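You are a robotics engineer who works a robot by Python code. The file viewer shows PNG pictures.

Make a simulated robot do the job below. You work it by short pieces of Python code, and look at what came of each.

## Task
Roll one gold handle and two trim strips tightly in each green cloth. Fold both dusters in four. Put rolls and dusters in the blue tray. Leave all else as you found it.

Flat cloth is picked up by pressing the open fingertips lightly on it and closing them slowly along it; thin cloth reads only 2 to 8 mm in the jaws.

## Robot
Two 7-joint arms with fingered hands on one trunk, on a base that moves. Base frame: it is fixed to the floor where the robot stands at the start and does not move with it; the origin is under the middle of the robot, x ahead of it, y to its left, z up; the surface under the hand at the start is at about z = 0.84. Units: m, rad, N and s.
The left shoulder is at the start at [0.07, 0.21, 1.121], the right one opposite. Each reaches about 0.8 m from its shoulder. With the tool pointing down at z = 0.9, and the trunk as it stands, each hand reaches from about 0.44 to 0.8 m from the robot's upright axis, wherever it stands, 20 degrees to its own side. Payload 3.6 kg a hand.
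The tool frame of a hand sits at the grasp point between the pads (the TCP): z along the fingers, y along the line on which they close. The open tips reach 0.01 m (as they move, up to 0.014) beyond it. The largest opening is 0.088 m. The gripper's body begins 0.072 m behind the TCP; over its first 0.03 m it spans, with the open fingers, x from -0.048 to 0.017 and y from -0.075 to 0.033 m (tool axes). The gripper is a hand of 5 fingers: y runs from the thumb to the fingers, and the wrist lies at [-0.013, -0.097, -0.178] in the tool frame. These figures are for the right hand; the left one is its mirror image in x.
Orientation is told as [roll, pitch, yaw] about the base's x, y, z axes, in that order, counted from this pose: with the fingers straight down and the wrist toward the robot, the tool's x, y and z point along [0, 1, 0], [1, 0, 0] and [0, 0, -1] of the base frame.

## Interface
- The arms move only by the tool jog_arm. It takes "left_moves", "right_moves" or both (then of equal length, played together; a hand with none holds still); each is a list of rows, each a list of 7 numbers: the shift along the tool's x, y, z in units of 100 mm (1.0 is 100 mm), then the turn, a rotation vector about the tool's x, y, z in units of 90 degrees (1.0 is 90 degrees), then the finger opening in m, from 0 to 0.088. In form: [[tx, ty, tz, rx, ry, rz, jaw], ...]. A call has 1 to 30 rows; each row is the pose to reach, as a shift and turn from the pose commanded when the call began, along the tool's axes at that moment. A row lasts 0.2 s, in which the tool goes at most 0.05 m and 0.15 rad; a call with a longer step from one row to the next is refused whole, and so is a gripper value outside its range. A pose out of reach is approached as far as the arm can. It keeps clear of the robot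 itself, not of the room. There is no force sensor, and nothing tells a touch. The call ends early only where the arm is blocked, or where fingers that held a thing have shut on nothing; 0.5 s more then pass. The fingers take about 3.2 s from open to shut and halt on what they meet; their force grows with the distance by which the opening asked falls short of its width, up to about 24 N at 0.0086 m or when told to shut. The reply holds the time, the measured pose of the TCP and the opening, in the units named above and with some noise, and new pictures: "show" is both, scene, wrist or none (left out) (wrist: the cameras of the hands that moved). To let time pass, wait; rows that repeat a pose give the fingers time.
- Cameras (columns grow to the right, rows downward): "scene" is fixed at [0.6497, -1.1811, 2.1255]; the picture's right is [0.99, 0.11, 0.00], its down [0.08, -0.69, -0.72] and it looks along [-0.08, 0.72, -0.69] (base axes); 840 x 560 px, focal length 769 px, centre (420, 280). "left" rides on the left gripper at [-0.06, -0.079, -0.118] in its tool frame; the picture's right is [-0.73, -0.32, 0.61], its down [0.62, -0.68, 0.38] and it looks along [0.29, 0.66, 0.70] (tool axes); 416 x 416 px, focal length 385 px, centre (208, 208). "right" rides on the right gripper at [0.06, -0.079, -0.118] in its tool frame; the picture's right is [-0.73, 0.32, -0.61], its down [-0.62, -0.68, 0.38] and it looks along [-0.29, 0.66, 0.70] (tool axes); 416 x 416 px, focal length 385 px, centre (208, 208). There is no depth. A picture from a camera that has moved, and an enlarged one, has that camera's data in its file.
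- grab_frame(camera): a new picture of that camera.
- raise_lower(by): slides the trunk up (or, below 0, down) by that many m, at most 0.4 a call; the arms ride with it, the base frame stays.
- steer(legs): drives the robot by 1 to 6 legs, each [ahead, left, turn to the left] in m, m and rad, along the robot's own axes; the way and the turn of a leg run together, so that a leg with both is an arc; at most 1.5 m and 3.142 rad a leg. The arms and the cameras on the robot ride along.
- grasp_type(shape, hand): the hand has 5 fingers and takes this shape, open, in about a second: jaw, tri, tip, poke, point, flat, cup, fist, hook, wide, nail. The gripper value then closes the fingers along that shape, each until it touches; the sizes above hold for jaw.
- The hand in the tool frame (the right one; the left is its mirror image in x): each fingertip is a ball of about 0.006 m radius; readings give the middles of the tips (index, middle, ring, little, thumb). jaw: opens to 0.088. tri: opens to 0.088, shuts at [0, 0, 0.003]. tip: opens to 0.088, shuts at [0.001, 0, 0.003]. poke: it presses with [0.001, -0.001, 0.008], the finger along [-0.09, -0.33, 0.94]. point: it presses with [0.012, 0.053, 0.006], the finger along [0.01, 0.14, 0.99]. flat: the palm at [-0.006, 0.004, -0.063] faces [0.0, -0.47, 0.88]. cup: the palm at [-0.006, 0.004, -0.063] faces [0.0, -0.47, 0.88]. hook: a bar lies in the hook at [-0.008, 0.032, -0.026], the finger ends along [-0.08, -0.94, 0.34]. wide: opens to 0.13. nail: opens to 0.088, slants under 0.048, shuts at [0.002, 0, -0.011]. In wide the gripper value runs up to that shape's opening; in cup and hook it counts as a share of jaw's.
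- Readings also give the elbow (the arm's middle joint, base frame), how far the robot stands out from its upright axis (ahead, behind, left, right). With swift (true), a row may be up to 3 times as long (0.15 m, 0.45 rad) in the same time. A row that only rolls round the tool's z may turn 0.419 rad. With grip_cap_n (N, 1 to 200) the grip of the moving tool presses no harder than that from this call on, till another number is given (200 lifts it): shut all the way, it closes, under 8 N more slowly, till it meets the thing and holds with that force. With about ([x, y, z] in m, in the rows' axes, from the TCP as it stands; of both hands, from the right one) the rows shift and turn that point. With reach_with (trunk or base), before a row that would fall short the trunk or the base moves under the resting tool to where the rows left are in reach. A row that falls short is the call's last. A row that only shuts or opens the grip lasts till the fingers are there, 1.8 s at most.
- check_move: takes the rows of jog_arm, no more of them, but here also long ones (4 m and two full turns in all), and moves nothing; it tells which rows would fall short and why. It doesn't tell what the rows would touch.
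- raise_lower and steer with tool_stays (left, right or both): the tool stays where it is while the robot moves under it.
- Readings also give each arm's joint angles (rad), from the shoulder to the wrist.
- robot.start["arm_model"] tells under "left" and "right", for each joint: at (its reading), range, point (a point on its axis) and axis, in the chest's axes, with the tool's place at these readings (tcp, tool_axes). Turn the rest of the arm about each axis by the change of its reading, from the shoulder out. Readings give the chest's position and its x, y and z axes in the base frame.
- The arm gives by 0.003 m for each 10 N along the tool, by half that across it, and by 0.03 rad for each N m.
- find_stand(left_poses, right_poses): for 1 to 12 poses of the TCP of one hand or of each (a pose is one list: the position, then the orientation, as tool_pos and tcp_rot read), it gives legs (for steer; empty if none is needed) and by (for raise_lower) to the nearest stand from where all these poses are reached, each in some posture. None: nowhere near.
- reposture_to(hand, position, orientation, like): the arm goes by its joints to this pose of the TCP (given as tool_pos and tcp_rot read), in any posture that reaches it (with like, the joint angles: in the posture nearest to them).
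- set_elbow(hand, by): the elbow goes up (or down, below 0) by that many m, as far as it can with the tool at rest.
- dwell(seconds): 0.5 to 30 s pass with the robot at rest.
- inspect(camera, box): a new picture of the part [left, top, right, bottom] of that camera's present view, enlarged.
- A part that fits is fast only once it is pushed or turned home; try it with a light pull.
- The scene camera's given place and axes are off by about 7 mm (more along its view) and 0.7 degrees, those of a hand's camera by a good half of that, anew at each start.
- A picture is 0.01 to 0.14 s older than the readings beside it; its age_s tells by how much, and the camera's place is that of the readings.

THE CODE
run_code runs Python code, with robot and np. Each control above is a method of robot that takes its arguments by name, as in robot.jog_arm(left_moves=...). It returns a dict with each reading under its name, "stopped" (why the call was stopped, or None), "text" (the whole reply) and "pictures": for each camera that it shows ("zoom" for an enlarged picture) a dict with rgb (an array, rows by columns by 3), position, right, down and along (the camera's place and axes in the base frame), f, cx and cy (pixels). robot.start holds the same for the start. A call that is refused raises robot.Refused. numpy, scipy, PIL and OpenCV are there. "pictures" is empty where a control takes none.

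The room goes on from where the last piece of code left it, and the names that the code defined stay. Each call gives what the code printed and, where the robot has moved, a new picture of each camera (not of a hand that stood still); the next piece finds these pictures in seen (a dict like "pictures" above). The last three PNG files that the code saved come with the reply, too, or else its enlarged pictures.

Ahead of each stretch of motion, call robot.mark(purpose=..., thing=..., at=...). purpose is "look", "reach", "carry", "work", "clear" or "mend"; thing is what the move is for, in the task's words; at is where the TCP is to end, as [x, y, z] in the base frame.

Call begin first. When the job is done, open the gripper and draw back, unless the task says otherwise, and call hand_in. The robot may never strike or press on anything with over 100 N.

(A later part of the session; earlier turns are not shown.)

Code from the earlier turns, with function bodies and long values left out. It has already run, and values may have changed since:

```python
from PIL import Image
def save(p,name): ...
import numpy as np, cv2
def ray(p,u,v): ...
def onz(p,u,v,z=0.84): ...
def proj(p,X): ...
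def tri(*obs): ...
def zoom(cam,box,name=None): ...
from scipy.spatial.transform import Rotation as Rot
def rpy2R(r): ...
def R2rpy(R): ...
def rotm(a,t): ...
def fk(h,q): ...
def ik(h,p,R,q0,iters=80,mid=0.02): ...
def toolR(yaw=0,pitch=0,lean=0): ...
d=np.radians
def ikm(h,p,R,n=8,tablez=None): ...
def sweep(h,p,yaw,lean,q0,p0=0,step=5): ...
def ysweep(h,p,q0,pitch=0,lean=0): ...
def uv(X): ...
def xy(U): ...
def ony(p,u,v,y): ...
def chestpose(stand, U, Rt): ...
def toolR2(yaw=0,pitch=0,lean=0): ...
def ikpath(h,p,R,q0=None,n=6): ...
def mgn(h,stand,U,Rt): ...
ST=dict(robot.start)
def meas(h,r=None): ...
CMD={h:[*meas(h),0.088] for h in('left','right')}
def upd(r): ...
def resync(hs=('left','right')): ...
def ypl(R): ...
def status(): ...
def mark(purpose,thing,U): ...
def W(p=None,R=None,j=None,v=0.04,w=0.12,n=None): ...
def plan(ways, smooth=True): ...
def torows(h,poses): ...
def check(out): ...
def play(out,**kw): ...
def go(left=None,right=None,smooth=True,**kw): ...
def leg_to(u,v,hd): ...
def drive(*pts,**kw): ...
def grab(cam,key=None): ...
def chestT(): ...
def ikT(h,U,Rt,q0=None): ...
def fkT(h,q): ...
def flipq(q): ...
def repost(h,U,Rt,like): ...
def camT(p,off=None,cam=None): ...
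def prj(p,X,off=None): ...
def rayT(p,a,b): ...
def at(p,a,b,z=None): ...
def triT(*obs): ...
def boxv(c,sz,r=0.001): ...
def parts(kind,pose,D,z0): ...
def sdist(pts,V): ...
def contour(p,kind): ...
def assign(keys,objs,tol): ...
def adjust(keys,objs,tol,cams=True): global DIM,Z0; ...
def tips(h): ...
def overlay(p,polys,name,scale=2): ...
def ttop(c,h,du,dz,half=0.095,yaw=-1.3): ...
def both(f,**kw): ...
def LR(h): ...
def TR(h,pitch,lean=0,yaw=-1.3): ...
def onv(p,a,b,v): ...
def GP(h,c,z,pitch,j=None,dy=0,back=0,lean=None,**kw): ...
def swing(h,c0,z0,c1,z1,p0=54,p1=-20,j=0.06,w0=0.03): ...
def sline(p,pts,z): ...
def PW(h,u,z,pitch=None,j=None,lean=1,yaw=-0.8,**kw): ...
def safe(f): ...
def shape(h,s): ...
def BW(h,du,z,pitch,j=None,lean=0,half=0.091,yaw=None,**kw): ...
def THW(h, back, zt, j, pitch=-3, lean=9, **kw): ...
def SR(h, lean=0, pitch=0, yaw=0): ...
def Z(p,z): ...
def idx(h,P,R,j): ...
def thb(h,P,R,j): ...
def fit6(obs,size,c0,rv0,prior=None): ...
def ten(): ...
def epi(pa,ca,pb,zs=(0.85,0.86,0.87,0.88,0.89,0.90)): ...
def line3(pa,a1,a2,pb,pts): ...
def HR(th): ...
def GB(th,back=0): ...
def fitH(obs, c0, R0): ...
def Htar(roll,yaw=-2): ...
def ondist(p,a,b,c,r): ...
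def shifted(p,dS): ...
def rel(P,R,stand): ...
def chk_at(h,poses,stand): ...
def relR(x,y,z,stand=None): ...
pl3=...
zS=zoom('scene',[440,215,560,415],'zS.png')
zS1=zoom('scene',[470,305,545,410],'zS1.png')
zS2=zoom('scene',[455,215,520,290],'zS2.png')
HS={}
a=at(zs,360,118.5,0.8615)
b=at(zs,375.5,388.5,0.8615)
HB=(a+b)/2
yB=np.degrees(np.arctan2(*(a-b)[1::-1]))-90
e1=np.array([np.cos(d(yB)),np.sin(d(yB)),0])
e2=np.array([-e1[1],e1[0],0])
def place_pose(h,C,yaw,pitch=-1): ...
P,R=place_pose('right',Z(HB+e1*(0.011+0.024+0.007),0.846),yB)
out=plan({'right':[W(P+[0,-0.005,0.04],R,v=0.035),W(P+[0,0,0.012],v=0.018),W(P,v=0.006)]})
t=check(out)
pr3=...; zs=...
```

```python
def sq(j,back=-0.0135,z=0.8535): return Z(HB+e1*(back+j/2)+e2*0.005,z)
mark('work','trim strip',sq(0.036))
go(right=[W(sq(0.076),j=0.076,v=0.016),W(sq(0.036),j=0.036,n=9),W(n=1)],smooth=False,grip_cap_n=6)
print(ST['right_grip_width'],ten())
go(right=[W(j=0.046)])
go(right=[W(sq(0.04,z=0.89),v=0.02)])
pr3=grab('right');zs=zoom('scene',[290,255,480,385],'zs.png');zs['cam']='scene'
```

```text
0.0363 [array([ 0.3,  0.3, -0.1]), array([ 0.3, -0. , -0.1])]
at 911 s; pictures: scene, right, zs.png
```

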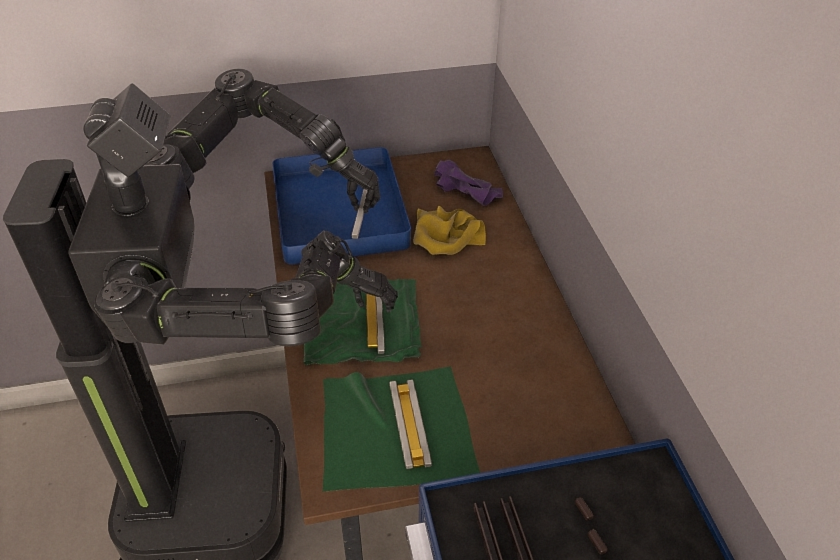

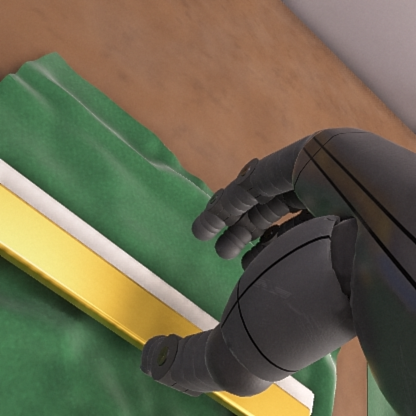

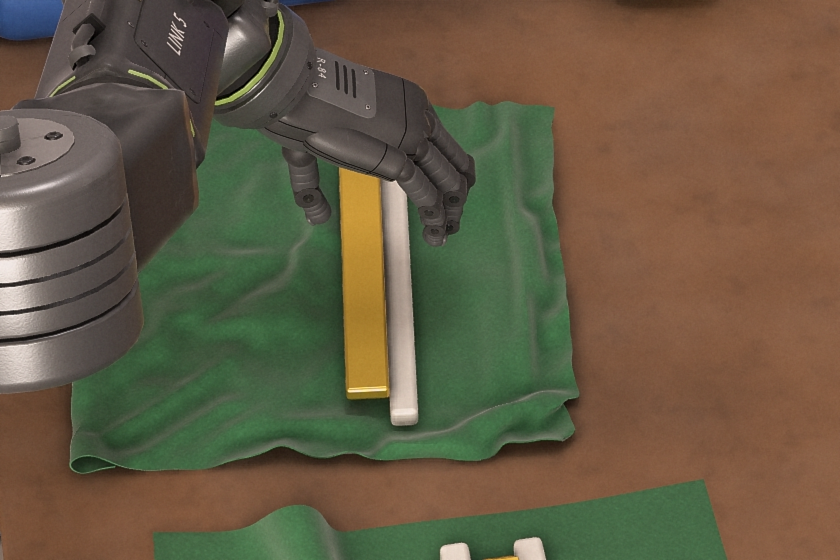

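```python
a=at(zs,359,170,0.8615);b=at(zs,367,388,0.8615);yB=np.degrees(np.arctan2(*(a-b)[1::-1]))-90
e1=np.array([np.cos(d(yB)),np.sin(d(yB)),0]);e2=np.array([-e1[1],e1[0],0]);HB=b+e2*0.0995;print(HB.round(4),yB)
print('strip end',((at(zs,404,411,0.852)-HB)@np.c_[e1,e2]).round(4))
P,R=place_pose('left',Z(HB-e1*(0.011+0.025+0.007),0.846),yB);print(P,ypl(R));P[2]=0.8515
out=plan({'left':[W(P+[0.02,0.10,0.10],R,v=0.04),W(P+[0,0.01,0.04],v=0.035),W(P+[0,0,0.012],v=0.018),W(P,v=0.006)],
          'right':[W([0.45,-0.27,0.96],TR('right',0,15,15),0.04),W([0.46,-0.33,0.98],TR('right',0,10,30)),W(),W()]})
t=check(out);print(t[:100])
if 'every row' in t:
    mark('carry','trim strip',P)
    play(out);print(ten());go(left=[W(j=0.024)]);resync(['left'])
    RQ=TR('left',-1,2,yB)
    def sq2(j,front=0.0255,z=0.8535): return Z(HB+e1*(front-j/2)-e2*0.005,z)
    go(left=[W(P+[0,0,0.034],v=0.018),W(sq2(0.086,z=0.89),RQ,0.086,n=4)])
    status();pl3=grab('left');zs=zoom('scene',[290,255,480,385],'zs.png');zs['cam']='scene'
```

```text
[ 0.4027 -0.1165  0.8615] -8.469200204049159
strip end [ 0.0183 -0.108 ]
[ 0.3658 -0.118   0.8517] [-12.6  -1.2  -4.2]
every row is in reach
left fingertips at the last pose, as now bent (base frame): [[0.389, -0.002, 0
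[array([ 0.1, -1.1,  0.2]), array([ 0.4, -0.8, -1. ])]
t 918.6 stopped None stand [-0.098 -0.053] -7.6 chest z 1.1235
  left [ 0.3838 -0.118   0.8901] [-8.5 -1.  -2.2] w 0.0775 err mm [-0.8  0.9  0.1] 0.2 q [ 1.81  0.35 -2.    2.01  0.92 -1.23  1.87] elb [0.3  0.19 1.18]
  right [ 0.4606 -0.3306  0.979 ] [30.1 -0.3 10. ] w 0.0406 err mm [ 0.6 -0.6 -1. ] 0.3 q [ 1.78  0.9  -1.79  1.52  1.93 -0.89 -0.09] elb [ 0.12 -0.52  1.16]
at 919 s; pictures: scene, right, left, zs.png
```

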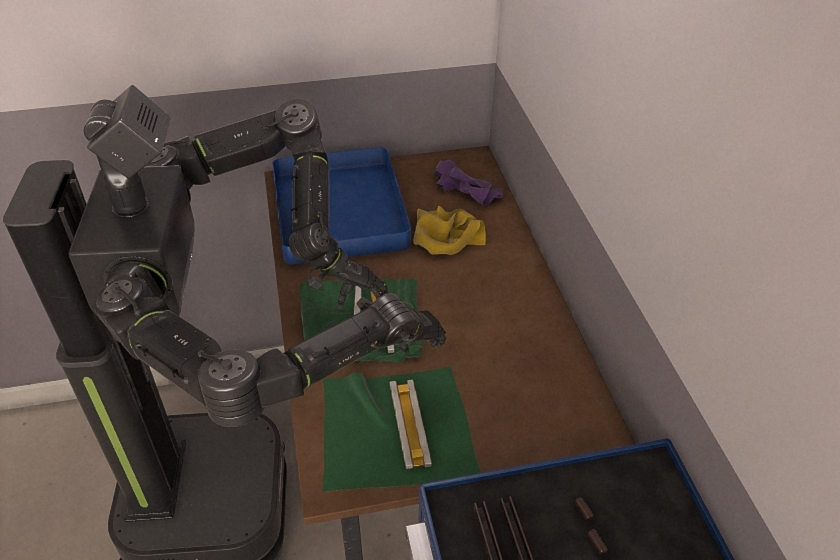

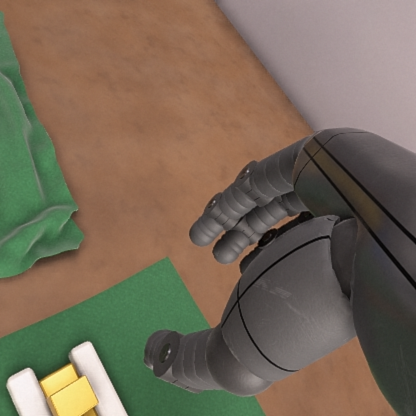

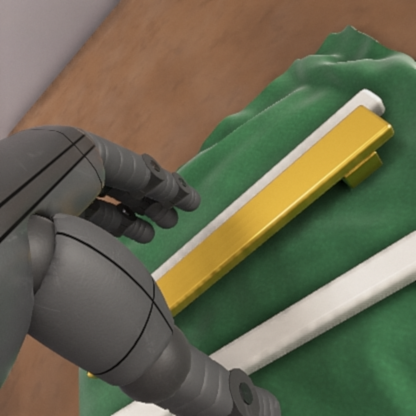

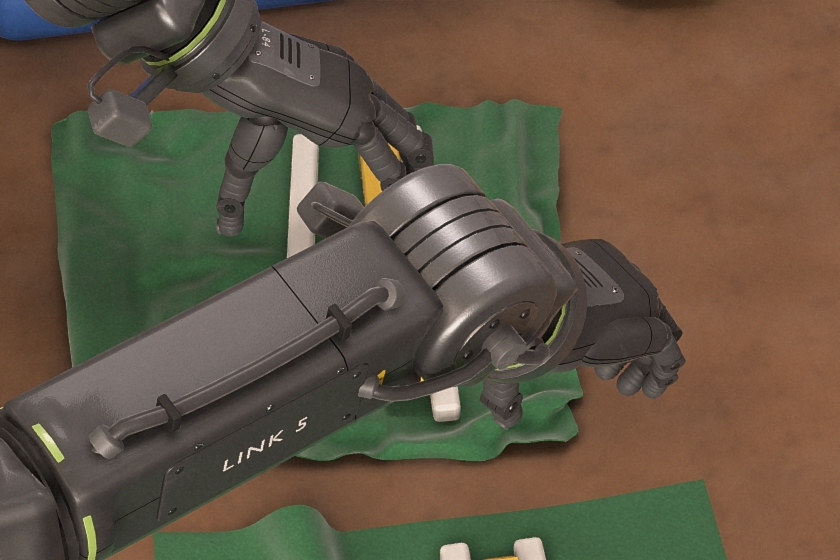

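```python
def ax2(p,a,b,z):
    A=at(p,*a,z);B=at(p,*b,z);return A.round(4),B.round(4),round(np.degrees(np.arctan2(*(A-B)[1::-1]))-90,1)
print('handle far top edge',ax2(pl3,(157,281),(361,105),0.8615))
print('handle near top edge',ax2(pl3,(172,308),(391,127),0.8615))
print('front strip far edge',ax2(pl3,(152,273),(364,90),0.851))
print('rear strip far edge',ax2(pl3,(210,355),(416,231),0.851), 'near bottom edge',ax2(pl3,(250,373),(416,268),0.843))
print('rear strip left end',at(zs,305,135,0.852).round(4),'handle L',at(zs,361,152,0.8615).round(4),'front R end',at(zs,447,405,0.852).round(4))
print(tips('left').round(4))
```

```text
handle far top edge (array([ 0.4305, -0.0825,  0.8615]), array([ 0.4185, -0.2162,  0.8615]), np.float64(-5.1))
handle near top edge (array([ 0.4101, -0.0838,  0.8615]), array([ 0.3981, -0.2142,  0.8615]), np.float64(-5.3))
front strip far edge (array([ 0.4479, -0.0758,  0.851 ]), array([ 0.4332, -0.2273,  0.851 ]), np.float64(-5.5))
rear strip far edge (array([ 0.3827, -0.0859,  0.851 ]), array([ 0.3622, -0.1883,  0.851 ]), np.float64(-11.3)) near bottom edge (array([ 0.3672, -0.0957,  0.843 ]), array([ 0.3546, -0.1784,  0.843 ]), np.float64(-8.6))
rear strip left end [ 0.388  -0.0159  0.852 ] handle L [ 0.4147 -0.0453  0.8615] front R end [ 0.4271 -0.2268  0.852 ]
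[[ 0.4294 -0.1298  0.8879]
 [ 0.4333 -0.1153  0.8878]
 [ 0.4351 -0.1029  0.8888]
 [ 0.4363 -0.0891  0.9053]
 [ 0.3365 -0.1106  0.8888]]
at 919 s; pictures: none, as the robot has not moved
```

```python
yB=-7.5;e1=np.array([np.cos(d(yB)),np.sin(d(yB)),0]);e2=np.array([-e1[1],e1[0],0])
v0=-0.123
Ra=TR('left',8,2,-6);Rb=TR('left',-1,2,-7)
ways=[W([0.409,v0,0.885],Ra,0.086),W([0.409,v0,0.860],v=0.012),W([0.393,v0+0.002,0.860],v=0.005),W([0.393,v0+0.002,0.8535],Rb,n=2),W([0.4085,v0,0.8535],j=0.045,n=9),W(n=1)]
out=plan({'left':ways},smooth=False);t=check(out);print(t[:100])
if 'every row' in t:
    mark('work','trim strips and handle',[0.4085,v0,0.8535])
    play(out,grip_cap_n=6);print(ST['left_grip_width'],ten())
    go(left=[W(j=0.058)]);resync(['left'])
    go(left=[W([0.4085,v0,0.895],v=0.02),W([0.41,-0.06,0.94],TR('left',0,10,-25),0.04)],right=[W(),W([0.47,-0.30,0.97],TR('right',0,5,55))])
    pl3=grab('left');zs=zoom('scene',[290,255,480,385],'zs.png');zs['cam']='scene'
```

```text
every row is in reach
left fingertips at the last pose, as now bent (base frame): [[0.474, 0.018, 0.
0.0536 [array([-0.5,  0.7, -0.2]), array([ 0.1, -0.7, -1.1])]
at 929 s; pictures: scene, right, left, zs.png
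```

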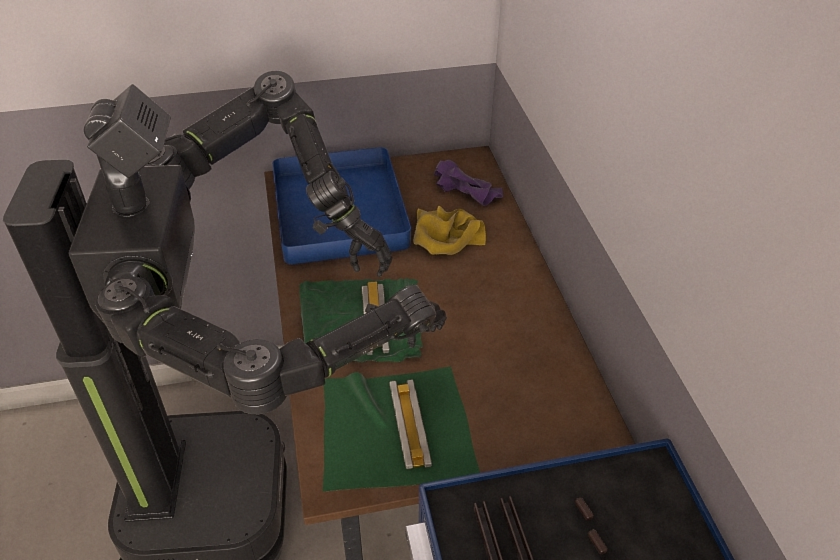

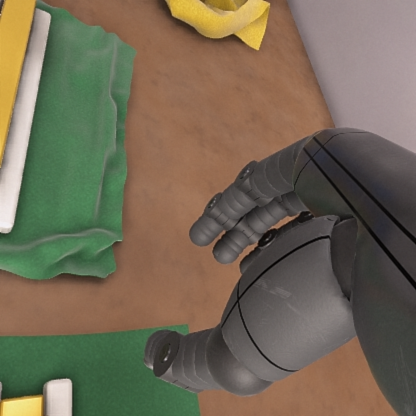

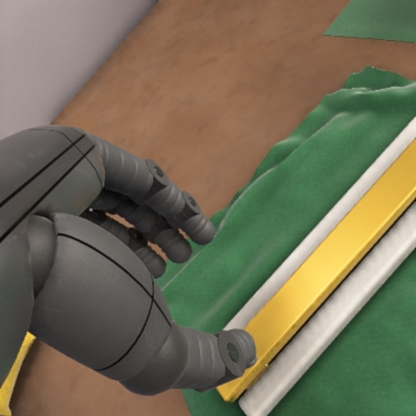

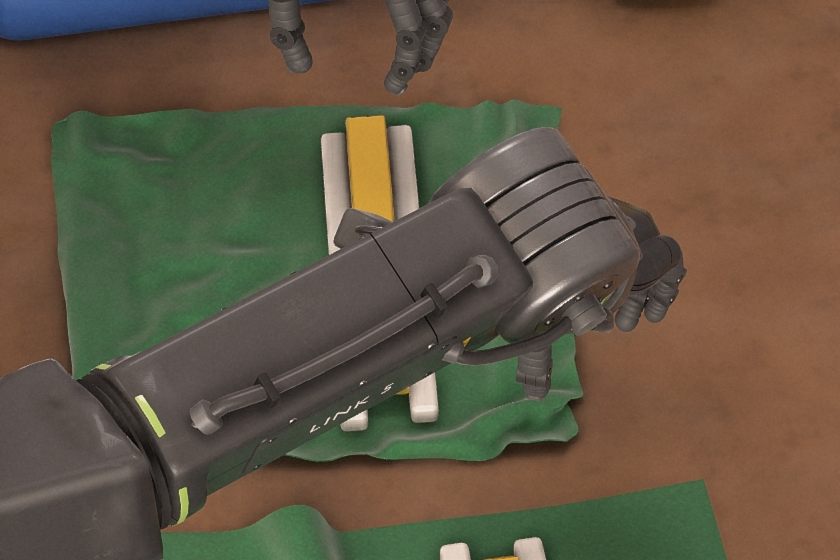

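```python
pr3=grab('right')
a=(at(zs,331,134,0.852)+at(zs,401,126,0.852))/2;b=(at(zs,355,417,0.852)+at(zs,425,408,0.852))/2
PB=Z((a+b)/2,0.8415);yB=np.degrees(np.arctan2(*(a-b)[1::-1]))-90;print(PB.round(4),yB)
e1=np.array([np.cos(d(yB)),np.sin(d(yB)),0]);e2=np.array([-e1[1],e1[0],0]);MB=np.c_[e1,e2,[0,0,1]]
def loc(X): return ((np.array(X)-PB)@MB).round(4)
for q in [(135,47),(130,90),(125,125),(127,170),(123,200),(122,240),(116,270),(60,273),(0,275)]: print(q,loc(at(pr3,*q,0.843)))
for q in [(52,122),(57,200),(66,300),(562,107)]: print(q,loc(at(zs,*q,0.843)))
zr=zoom('right',[0,20,280,300],'zr.png');zr['cam']='right'
print(np.linalg.norm(at(zs,321,134,0.852)-at(zs,411,126,0.852)))
```

```text
[ 0.4097 -0.1224  0.8415] -6.656455132498905
(135, 47) [0.1088 0.1215 0.0015]
(130, 90) [0.1043 0.0588 0.0015]
(125, 125) [0.1003 0.0145 0.0015]
(127, 170) [ 0.1031 -0.0324  0.0015]
(123, 200) [ 0.1003 -0.0618  0.0015]
(122, 240) [ 0.1004 -0.0961  0.0015]
(116, 270) [ 0.0965 -0.12    0.0015]
(60, 273) [ 0.0587 -0.1269  0.0015]
(0, 275) [ 0.0245 -0.1323  0.0015]
(52, 122) [-0.1747  0.1371  0.0015]
(57, 200) [-0.1714  0.0752  0.0015]
(66, 300) [-0.1661 -0.0002  0.0015]
(562, 107) [0.1112 0.1206 0.0015]
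0.05016476879943761
at 929 s; pictures: zr.png
```

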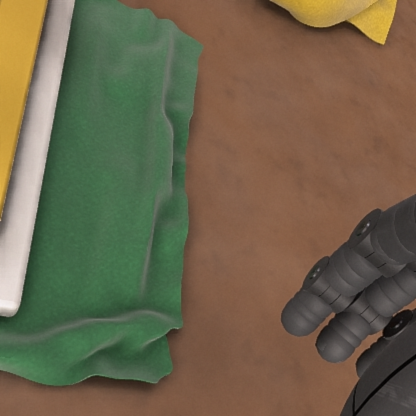

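```python
for q in [(170,30),(165,70),(168,120),(172,165),(157,210),(148,270)]: print(q,loc(at(zr,*q,0.849)))
def PP(s,t,z): return PB+MB@np.array([s,t,z])
shape('left','tip');shape('right','tip')
tl,tr=0.075,-0.062
out=plan({'left':[W(PP(0.086,tl,0.05),TR('left',-1,20,yB),0.026)],'right':[W(PP(0.086,tr,0.05),TR('right',-1,20,yB),0.026)]})
t=check(out);print(t[:200])
if 'every row' in t:
    mark('reach','green cloth far edge',PP(0.086,0,0.006))
    play(out);status()
    pr4=grab('right');pl4=grab('left')
    for p,h,tt in((pr4,'right',tr),(pl4,'left',tl)):
        overlay(p,[(np.array([PP(s,tt-0.05,0.002),PP(s,tt+0.05,0.002),PP(s+0.0001,tt+0.05,0.002)]),(255,0,0)) for s in(0.07,0.085,0.10)]+[(np.array([PP(0.06,tt,0.002),PP(0.11,tt,0.002),PP(0.11,tt+0.0001,0.002)]),(0,0,255))],h+'_ov.png')
```

```text
(170, 30) [0.0848 0.1098 0.0075]
(165, 70) [0.0829 0.0716 0.0075]
(168, 120) [0.0863 0.0316 0.0075]
(172, 165) [ 0.0899 -0.0009  0.0075]
(157, 210) [ 0.0827 -0.0342  0.0075]
(148, 270) [ 0.0799 -0.0715  0.0075]
left tip 0.0868 [[-0.0014, 0.0491, 0.0018], [0.0087, -0.0033, -0.0353], [0.0218, -0.0059, -0.0435], [0.0309, -0.0075, -0.0483], [-0.0004, -0.0491, 0.0022]]
right tip 0.084 [[0.0002, 0.0472, 0.0023], [-0.008, -0.0029, -0.0376], [-0.0215, -0.0062, -0.0444], [-0.0311, -0.0068, -0.0484], [0.0001, -0.0492, 0.0014]]
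every row is in reach
left fingertips at the last pose, as now bent (base frame): [[0.543, 0.114, 0.891], [0.488, 0.125, 0.925], [0.481, 0.139, 0.927], [0.479, 0.15, 0.93], [0.447, 0.095, 0.89]]
right
t 933.9 stopped None stand [-0.098 -0.053] -7.6 chest z 1.1238
  left [ 0.5044 -0.0576  0.8908] [ -6.8  -1.2 -20.1] w 0.0254 err mm [ 0.5  0.2 -0.7] 0.3 q [ 1.7   0.64 -1.97  1.73  0.96 -0.72  1.58] elb [0.28 0.27 1.15]
  right [ 0.4877 -0.1941  0.8912] [-6.7 -1.  20.4] w 0.0251 err mm [-0.3 -0.2 -0.3] 0.4 q [ 1.73  0.6  -2.01  1.7   0.99 -0.68  1.57] elb [ 0.19 -0.46  1.16]
at 934 s; pictures: scene, right, left, right_ov.png, left_ov.png
```

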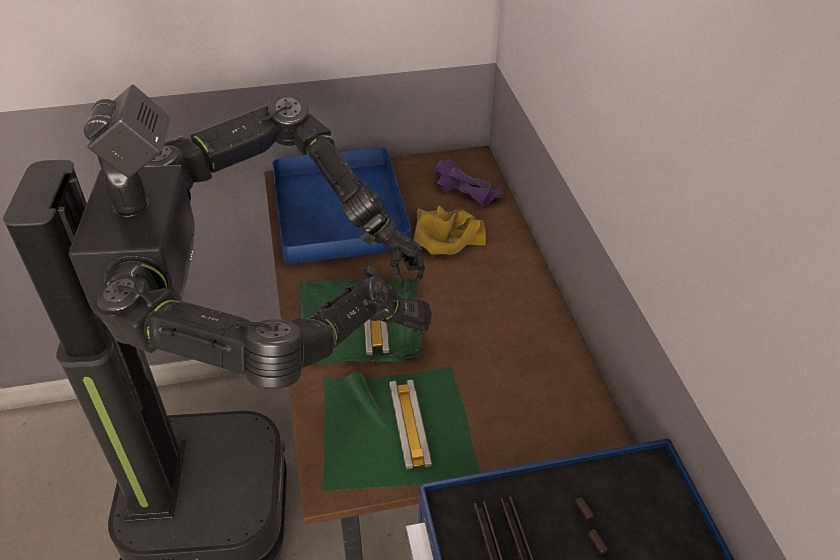

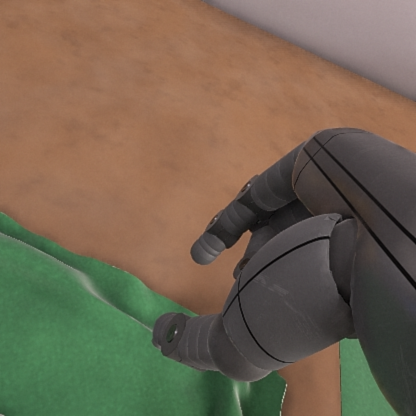

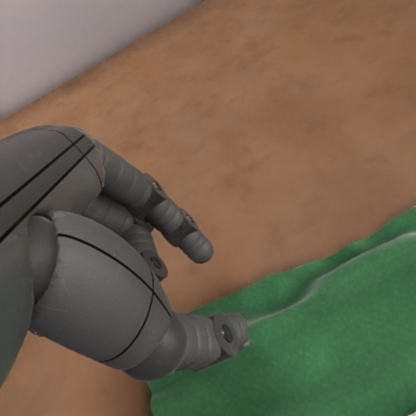

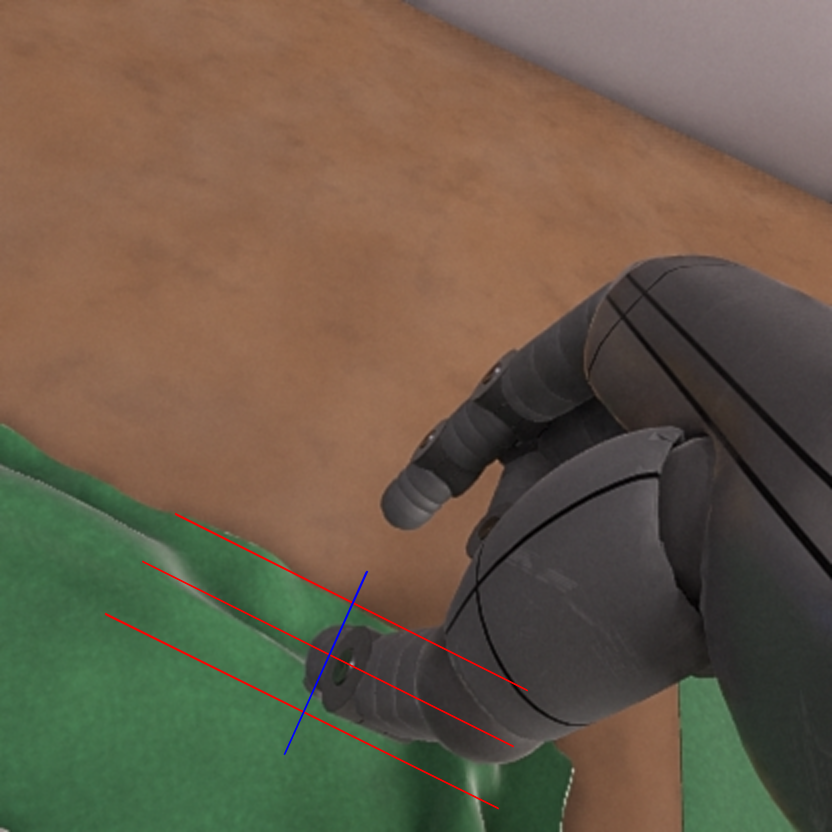

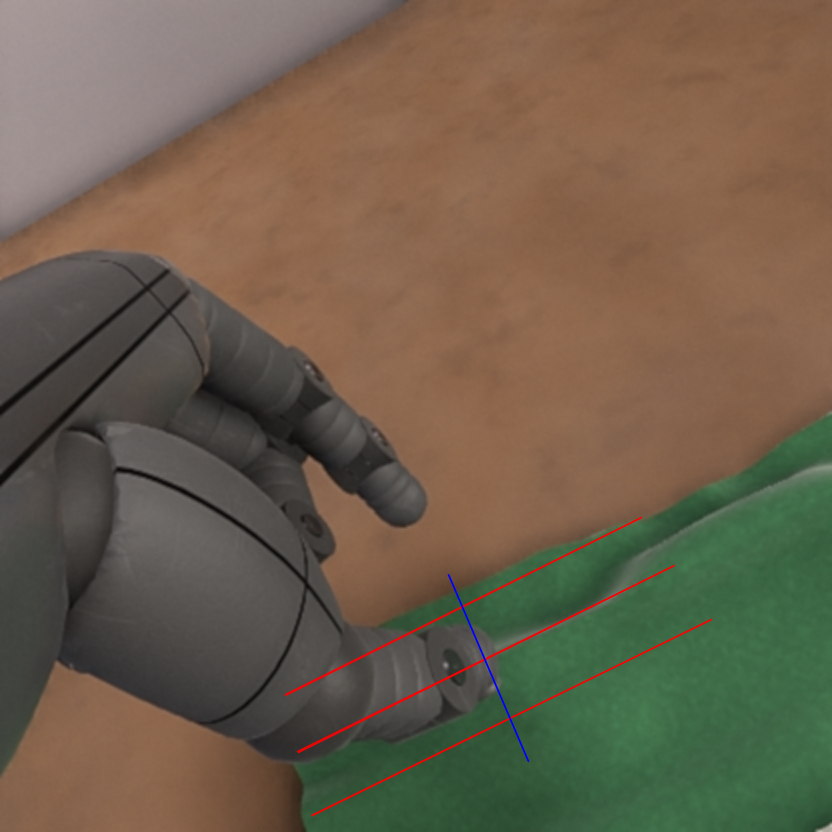

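```python
s0={'left':0.085,'right':0.081};tt={'left':tl,'right':tr}
def RB(h,p,l=20): return TR(h,p,l,yB)
mark('reach','green cloth far edge',PP(0.083,0,0.006))
both(lambda h:[W(PP(s0[h],tt[h],0.018),j=0.024,v=0.018),W(PP(s0[h],tt[h],0.0062),v=0.007),W(PP(s0[h]-0.003,tt[h],0.0062),j=0.0,n=7),W(n=2)],smooth=False,grip_cap_n=14)
print(ST['left_grip_width'],ST['right_grip_width'],ten())
mark('work','green cloth far flap',PP(-0.02,0,0.034))
arc=[(0.077,0.024,-2),(0.061,0.045,-5),(0.036,0.058,-10)]
ok=safe(lambda:both(lambda h:[W(PP(s+(0.002 if h=='left' else 0),tt[h],z),RB(h,p),v=0.014) for s,z,p in arc]))
status()
pr4=grab('right');pl4=grab('left');zs=zoom('scene',[290,255,480,385],'zs.png');zs['cam']='scene'
```

```text
0.004 0.005 [array([ 0.1, -0.4,  1.8]), array([-0.4,  0.5,  0.4])]
STOP stopped in row 6 (right hand): the held thing left the tool; the commanded pose is now the measured one ['left', 'right'] t: 940.4
left_tool_pos: [0.4646, 0.0989, 0.8909]
left_tcp_rot: [-0.354, -0.119, 0.208]
left_grip_width: 0.0043
left_shape: tip
left_fingertips: [[-0.0022, 0.0064, 0.0033], [0.0067, -0.0019, -0.0491], [0.0205, -0.0035, -0.0544], [0.0311, -0.005, -0.0588], [0.0004, -0.0042, 0.0013]]
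left_joint angles: [1.651, 0.724, -1.934, 1.929, 0.67, -0.826, 1.775]
left_elbow: [0.162, 0.365, 1.133]
right_tool_pos: [0.4906, -0.0368, 0.8902]
right_tcp_rot: [0.351, -0.12, 0.204]
right_grip_width: 0.0
right_shape: tip
right_fingertips: [[0.0009, 0.0019, 0.0035], [-0.0069, -0.0033, -0.0427], [-0.0209, -0.0063, -0.
t 940.4 stopped stopped in row 6 (right hand): the held thing left the tool; the commanded pose is now the measured one stand [-0.098 -0.053] -7.6 chest z 1.1233
  left [ 0.472  -0.0536  0.8909] [ -6.6  -6.8 -20.3] w 0.0043 err mm [15.8 -1.4 -8.6] 3.2 q [ 1.65  0.72 -1.93  1.93  0.67 -0.83  1.78] elb [0.27 0.29 1.13]
  right [ 0.4536 -0.1906  0.8902] [-6.8 -6.9 20.1] w 0.0 err mm [15.3 -2.5 -9.3] 3.1 q [ 1.68  0.69 -1.97  1.91  0.67 -0.79  1.79] elb [ 0.17 -0.48  1.14]
t 940.4 stopped stopped in row 6 (right hand): the held thing left the tool; the commanded pose is now the measured one stand [-0.098 -0.053] -7.6 chest z 1.1233
  left [ 0.472  -0.0536  0.8909] [ -6.6  -6.8 -20.3] w 0.0043 err mm [0. 0. 0.] 0.0 q [ 1.65  0.72 -1.93  1.93  0.67 -0.83  1.78] elb [0.27 0.29 1.13]
  right [ 0.4536 -0.1906  0.8902] [-6.8 -6.9 20.1] w 0.0 err mm [0. 0. 0.] 0.0 q [ 1.68  0.69 -1.97  1.91  0.67 -0.79  1.79] elb [ 0.17 -0.48  1.14]
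at 940 s; pictures: scene, right, left, zs.png
```

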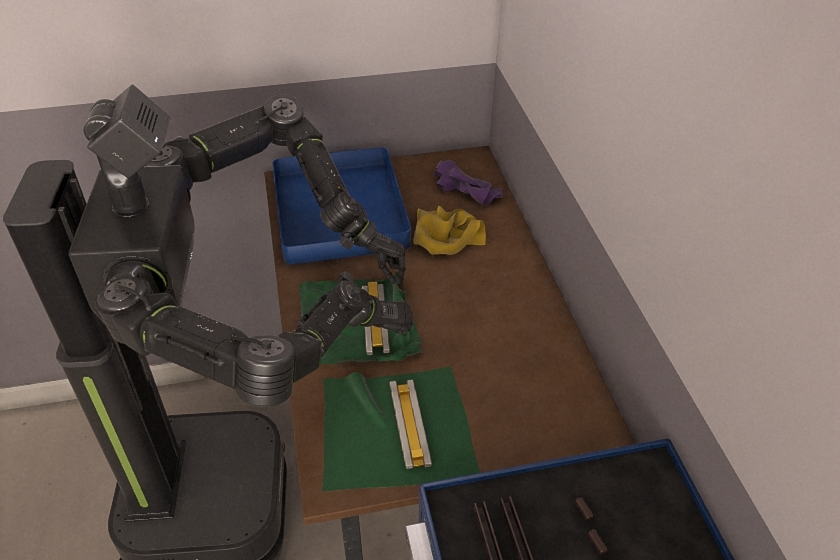

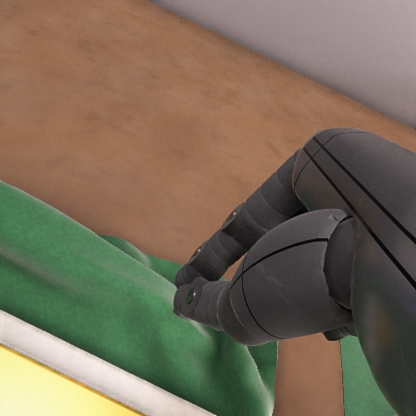

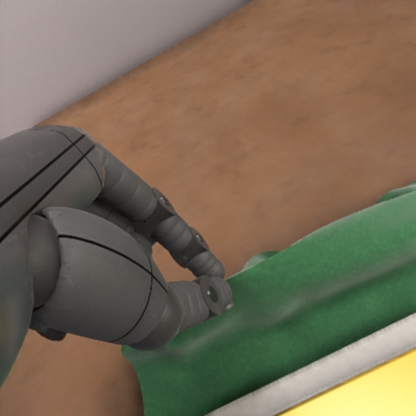

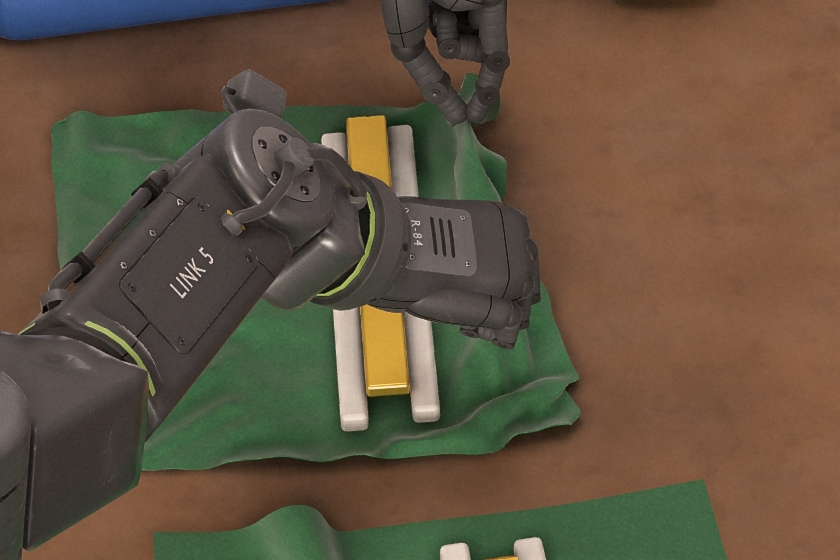

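```python
for h in('left','right'): CMD[h][2]=0.0
go(right=[W(CMD['right'][0]+[0.005,0,0.008],j=0.036)])
pr4=grab('right');pl4=grab('left');zs=zoom('scene',[350,270,450,370],'zs.png');zs['cam']='scene'
overlay(pr4,[(np.array([PP(s,-0.12,z),PP(s,0.02,z),PP(s+0.0001,0.02,z)]),c) for s,z,c in[(0.10,0.002,(255,0,0)),(0.07,0.002,(255,0,0)),(0.07,0.025,(255,255,0))]]+[(np.array([PP(0.03,tr,0.002),PP(0.11,tr,0.002),PP(0.11,tr+0.0001,0.002)]),(0,0,255))],'r_ov.png')
```

```text
at 942 s; pictures: scene, right, zs.png, r_ov.png
```

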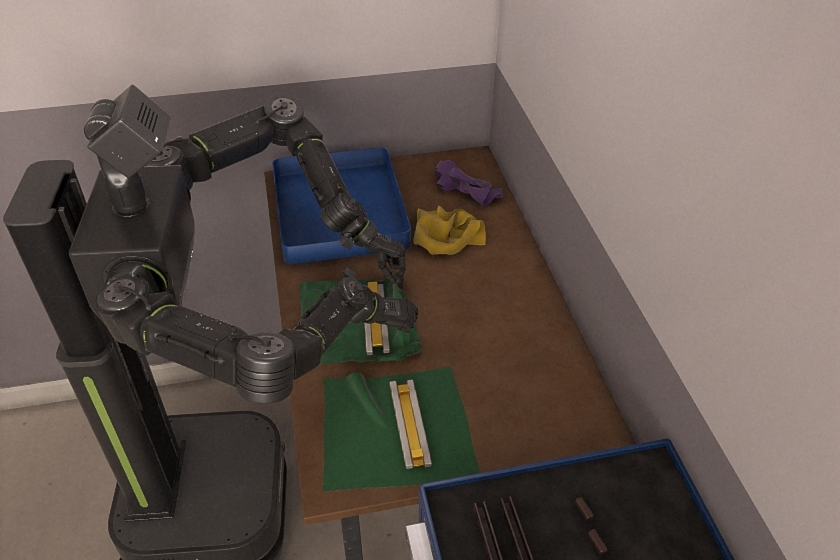

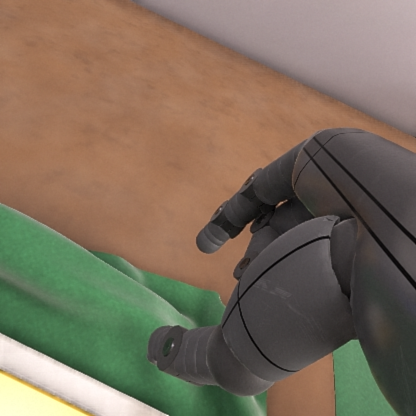

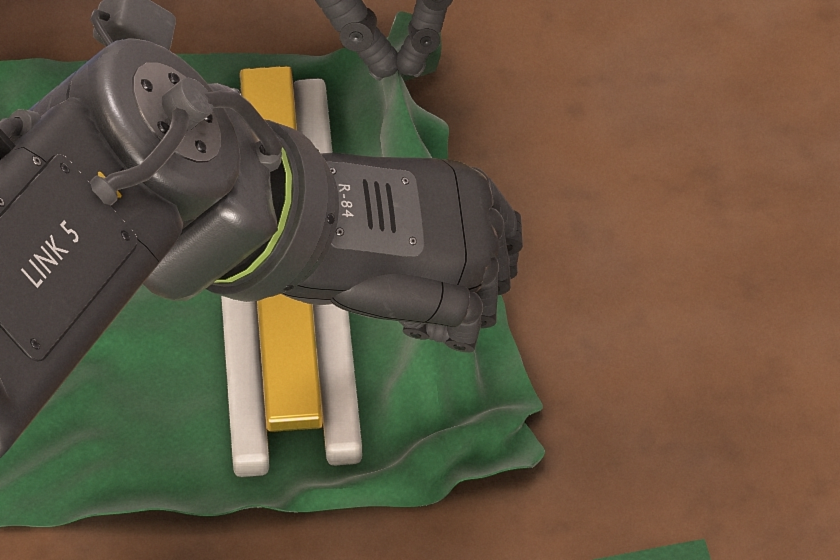

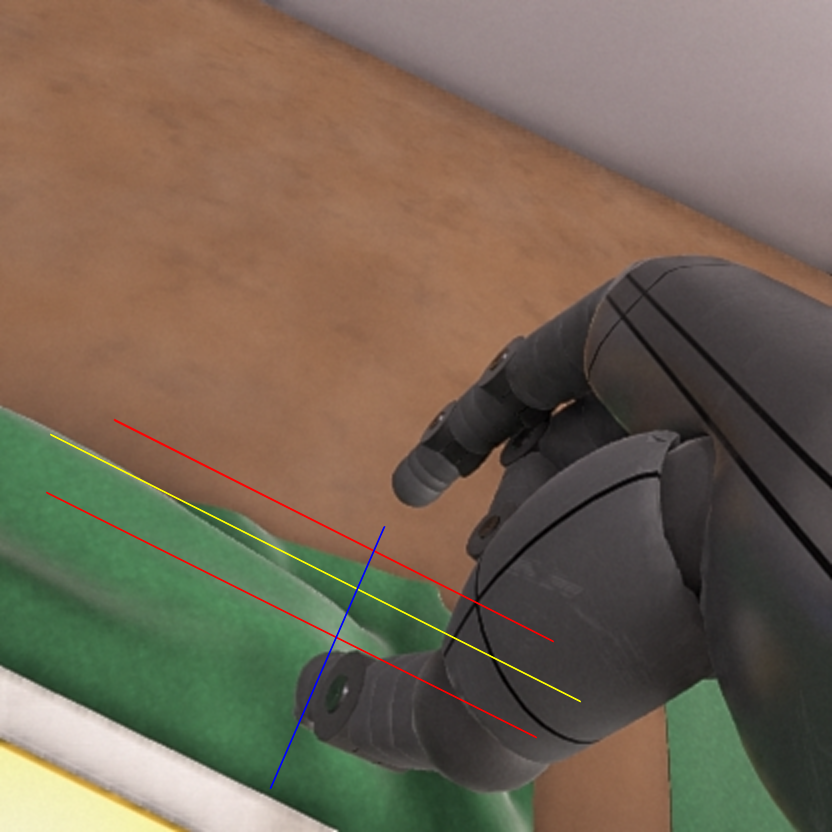

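```python
mark('mend','green cloth far edge',PP(0.076,tr,0.005))
go(right=[W(PP(0.077,tr,0.03),RB('right',-1),0.028,v=0.018),W(PP(0.077,tr,0.005),v=0.008),W(PP(0.073,tr,0.005),j=0.0,n=7),W(n=2)],smooth=False,grip_cap_n=13)
print(ST['right_grip_width'],ten())
mark('work','green cloth far flap',PP(0.03,0,0.055))
ok=safe(lambda:go(right=[W(PP(0.070,tr,0.022),RB('right',-2),v=0.012),W(PP(0.055,tr,0.040),RB('right',-6),v=0.012),W(PP(0.033,tr,0.051),RB('right',-10),v=0.012)],
  left=[W(),W(),W(PP(0.036,tl,0.058),RB('left',-10))]))
status()
pr4=grab('right');pl4=grab('left');zs=zoom('scene',[330,265,450,375],'zs.png');zs['cam']='scene'
```

```text
0.0099 [array([0. , 0. , 0.1]), array([1.3, 0.1, 1.6])]
t 947.6 stopped None stand [-0.098 -0.053] -7.6 chest z 1.1238
  left [ 0.4543 -0.0525  0.8995] [ -6.8  -9.9 -20.1] w 0.0043 err mm [ 0.1 -0.4 -0. ] 0.2 q [ 1.64  0.76 -1.92  2.03  0.56 -0.9   1.84] elb [0.26 0.31 1.13]
  right [ 0.4352 -0.1879  0.8932] [ -6.8 -10.   20.2] w 0.0059 err mm [-0.2 -0.1  0.7] 0.3 q [ 1.65  0.73 -1.96  2.02  0.54 -0.86  1.86] elb [ 0.16 -0.49  1.13]
at 948 s; pictures: scene, right, left, zs.png
```

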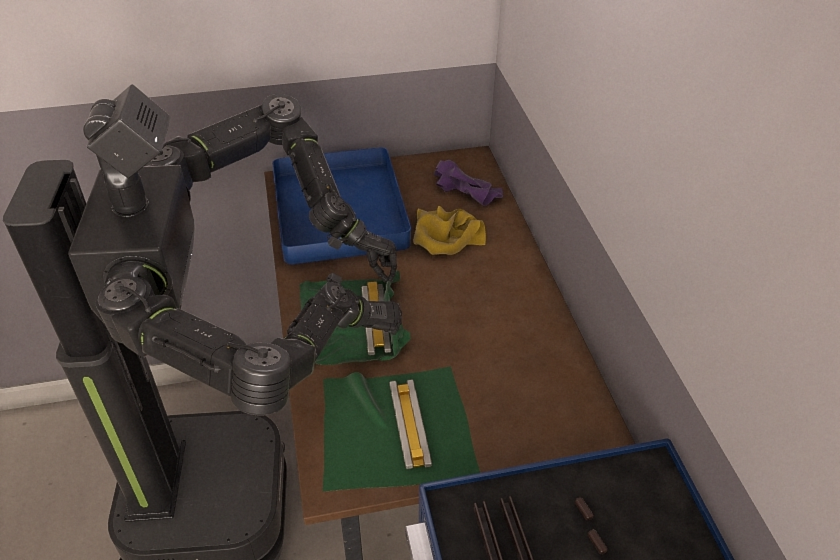

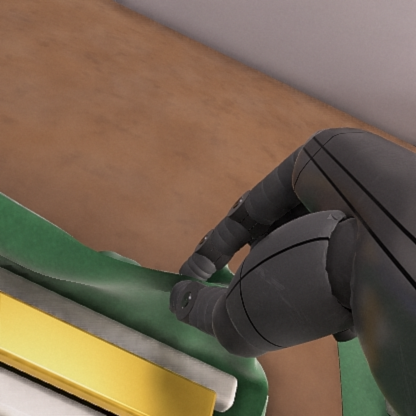

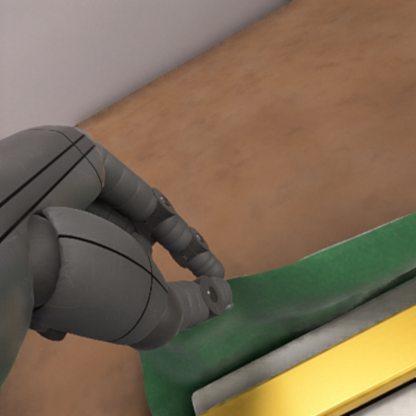

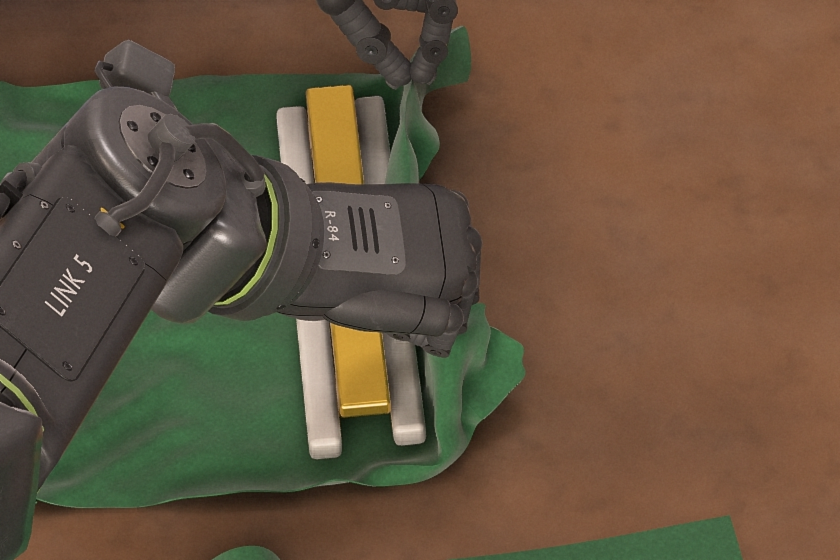

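```python
out=plan({'left':[W(PP(0.008,tl,0.056),RB('left',-15),v=0.012),W(PP(-0.012,tl,0.044),RB('left',-21),v=0.012),W(PP(-0.021,tl,0.033),RB('left',-24),v=0.008)],
 'right':[W(PP(0.010,tr,0.050),RB('right',-15)),W(PP(-0.008,tr,0.040),RB('right',-21)),W(PP(-0.015,tr,0.033),RB('right',-24))]})
t=check(out);print(t[:200])
if 'every row' in t:
    safe(lambda:play(out));status()
    pr4=grab('right');pl4=grab('left');zs=zoom('scene',[330,265,450,375],'zs.png');zs['cam']='scene'
```

```text
every row is in reach
left fingertips at the last pose, as now bent (base frame): [[0.398, 0.081, 0.875], [0.367, 0.102, 0.914], [0.362, 0.116, 0.914], [0.359, 0.126, 0.914], [0.388, 0.082, 0.872]]
ri
t 949.8 stopped None stand [-0.098 -0.053] -7.6 chest z 1.1233
  left [ 0.3978 -0.0456  0.8749] [ -6.7 -24.1 -20.1] w 0.0 err mm [ 0.2 -0.2  0.4] 0.2 q [ 1.43  0.82 -1.96  2.28 -0.03 -1.15  2.07] elb [0.25 0.32 1.08]
  right [ 0.3873 -0.1817  0.8746] [ -6.8 -24.   20. ] w 0.0059 err mm [-0.4  0.5  0.1] 0.2 q [ 1.46  0.79 -1.97  2.24 -0.02 -1.11  2.07] elb [ 0.15 -0.5   1.09]
at 950 s; pictures: scene, right, left, zs.png
```

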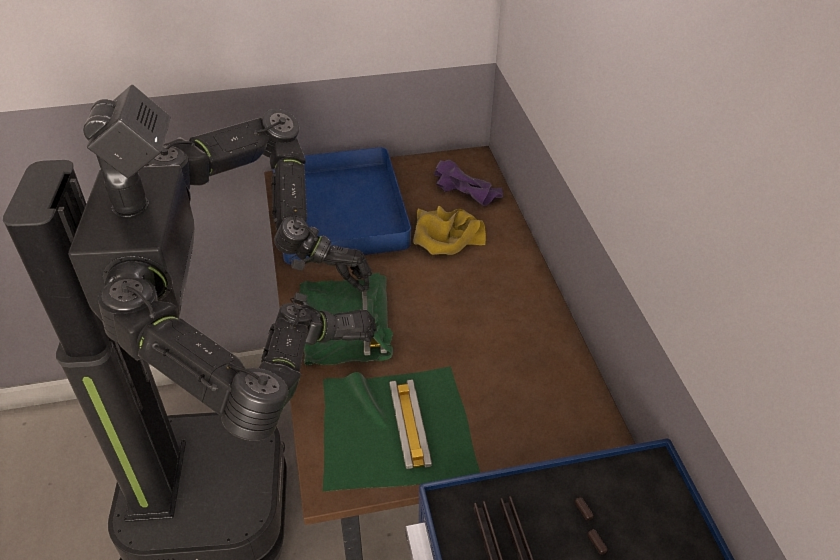

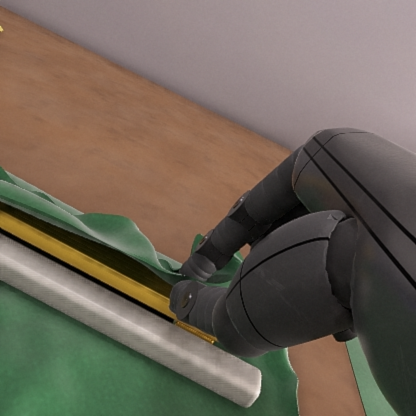

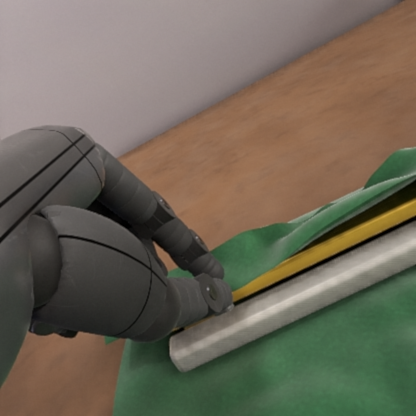

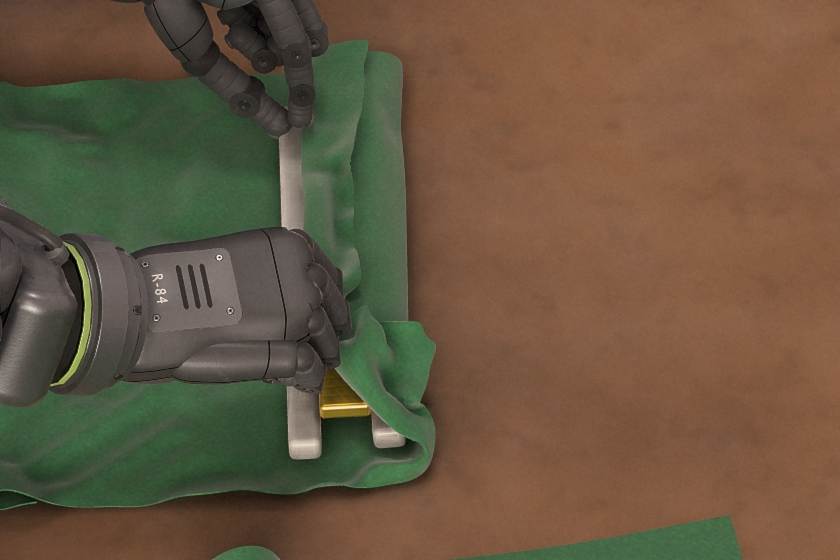

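```python
print('hem',[loc(X) for X in line3(zs,(364,90),(350,200),pl4,[(225,243),(270,225),(300,222),(340,200),(365,183),(390,152)])])
print('apex',[loc(X) for X in line3(zs,(300,130),(305,225),pl4,[(240,281),(300,250),(350,220)])])
print('rear strip',loc(at(zs,305,445,0.852)),loc(at(zs,290,150,0.852)),'front',loc(at(zs,389,432,0.852)))
print('roll front',loc(at(zs,403,70,0.85)),loc(at(zs,408,300,0.85)))
zs2=zoom('scene',[360,315,410,365],'zs2.png');zs2['cam']='scene'
zr=zoom('right',[60,190,300,416],'zr.png');zr['cam']='right'
```

```text
hem [array([0.0109, 0.0632, 0.0272]), array([0.0073, 0.041 , 0.027 ]), array([0.0049, 0.0283, 0.0228]), array([0.0022, 0.0087, 0.0254]), array([ 0.0007, -0.0036,  0.0284]), array([-0.0004, -0.0171,  0.0371])]
apex [array([-0.0157,  0.064 ,  0.0235]), array([-0.0161,  0.0365,  0.0243]), array([-0.0164,  0.0136,  0.0267])]
rear strip [-0.0235 -0.1062  0.0105] [-0.0207  0.0743  0.0105] front [ 0.0131 -0.1025  0.0105]
roll front [0.0355 0.1247 0.0085] [ 0.027  -0.0239  0.0085]
at 950 s; pictures: zs2.png, zr.png
```

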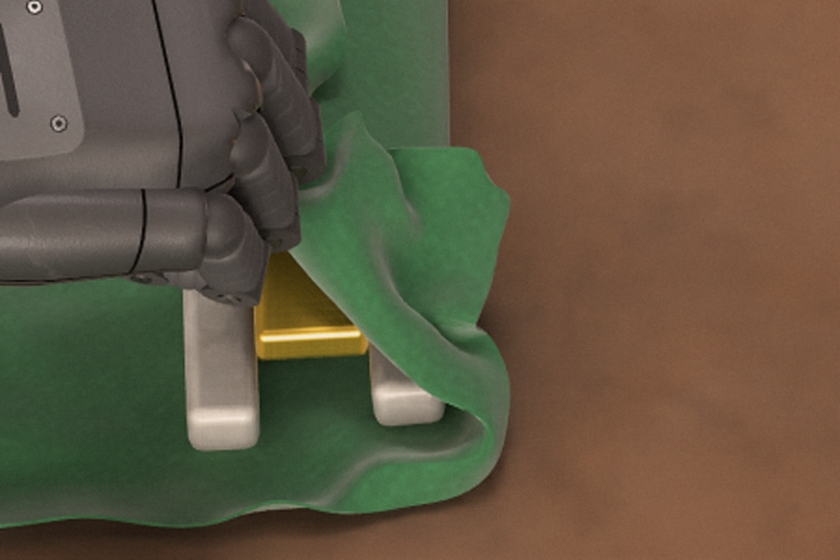

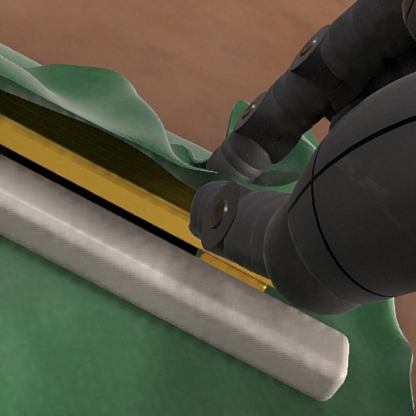

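```python
CMD['left'][2]=0.0
mark('clear','green cloth far flap',PP(0.0,tr,0.08))
go(right=[W(j=0.014)],left=[W(j=0.014)])
go(right=[W(PP(-0.028,tr,0.04),v=0.008),W(PP(-0.015,tr-0.03,0.085),RB('right',-5))],left=[W(PP(-0.028,tl,0.045)),W(PP(-0.01,tl+0.02,0.085),RB('left',-5))])
pr4=grab('right');pl4=grab('left');zs=zoom('scene',[330,265,450,375],'zs.png');zs['cam']='scene'
Image.fromarray(cv2.resize(pr4['rgb'],None,fx=2,fy=2,interpolation=cv2.INTER_CUBIC)).save('r.png')
Image.fromarray(cv2.resize(pl4['rgb'],None,fx=2,fy=2,interpolation=cv2.INTER_CUBIC)).save('l.png')
```

```text
at 953 s; pictures: scene, right, left, zs.png, r.png, l.png
```

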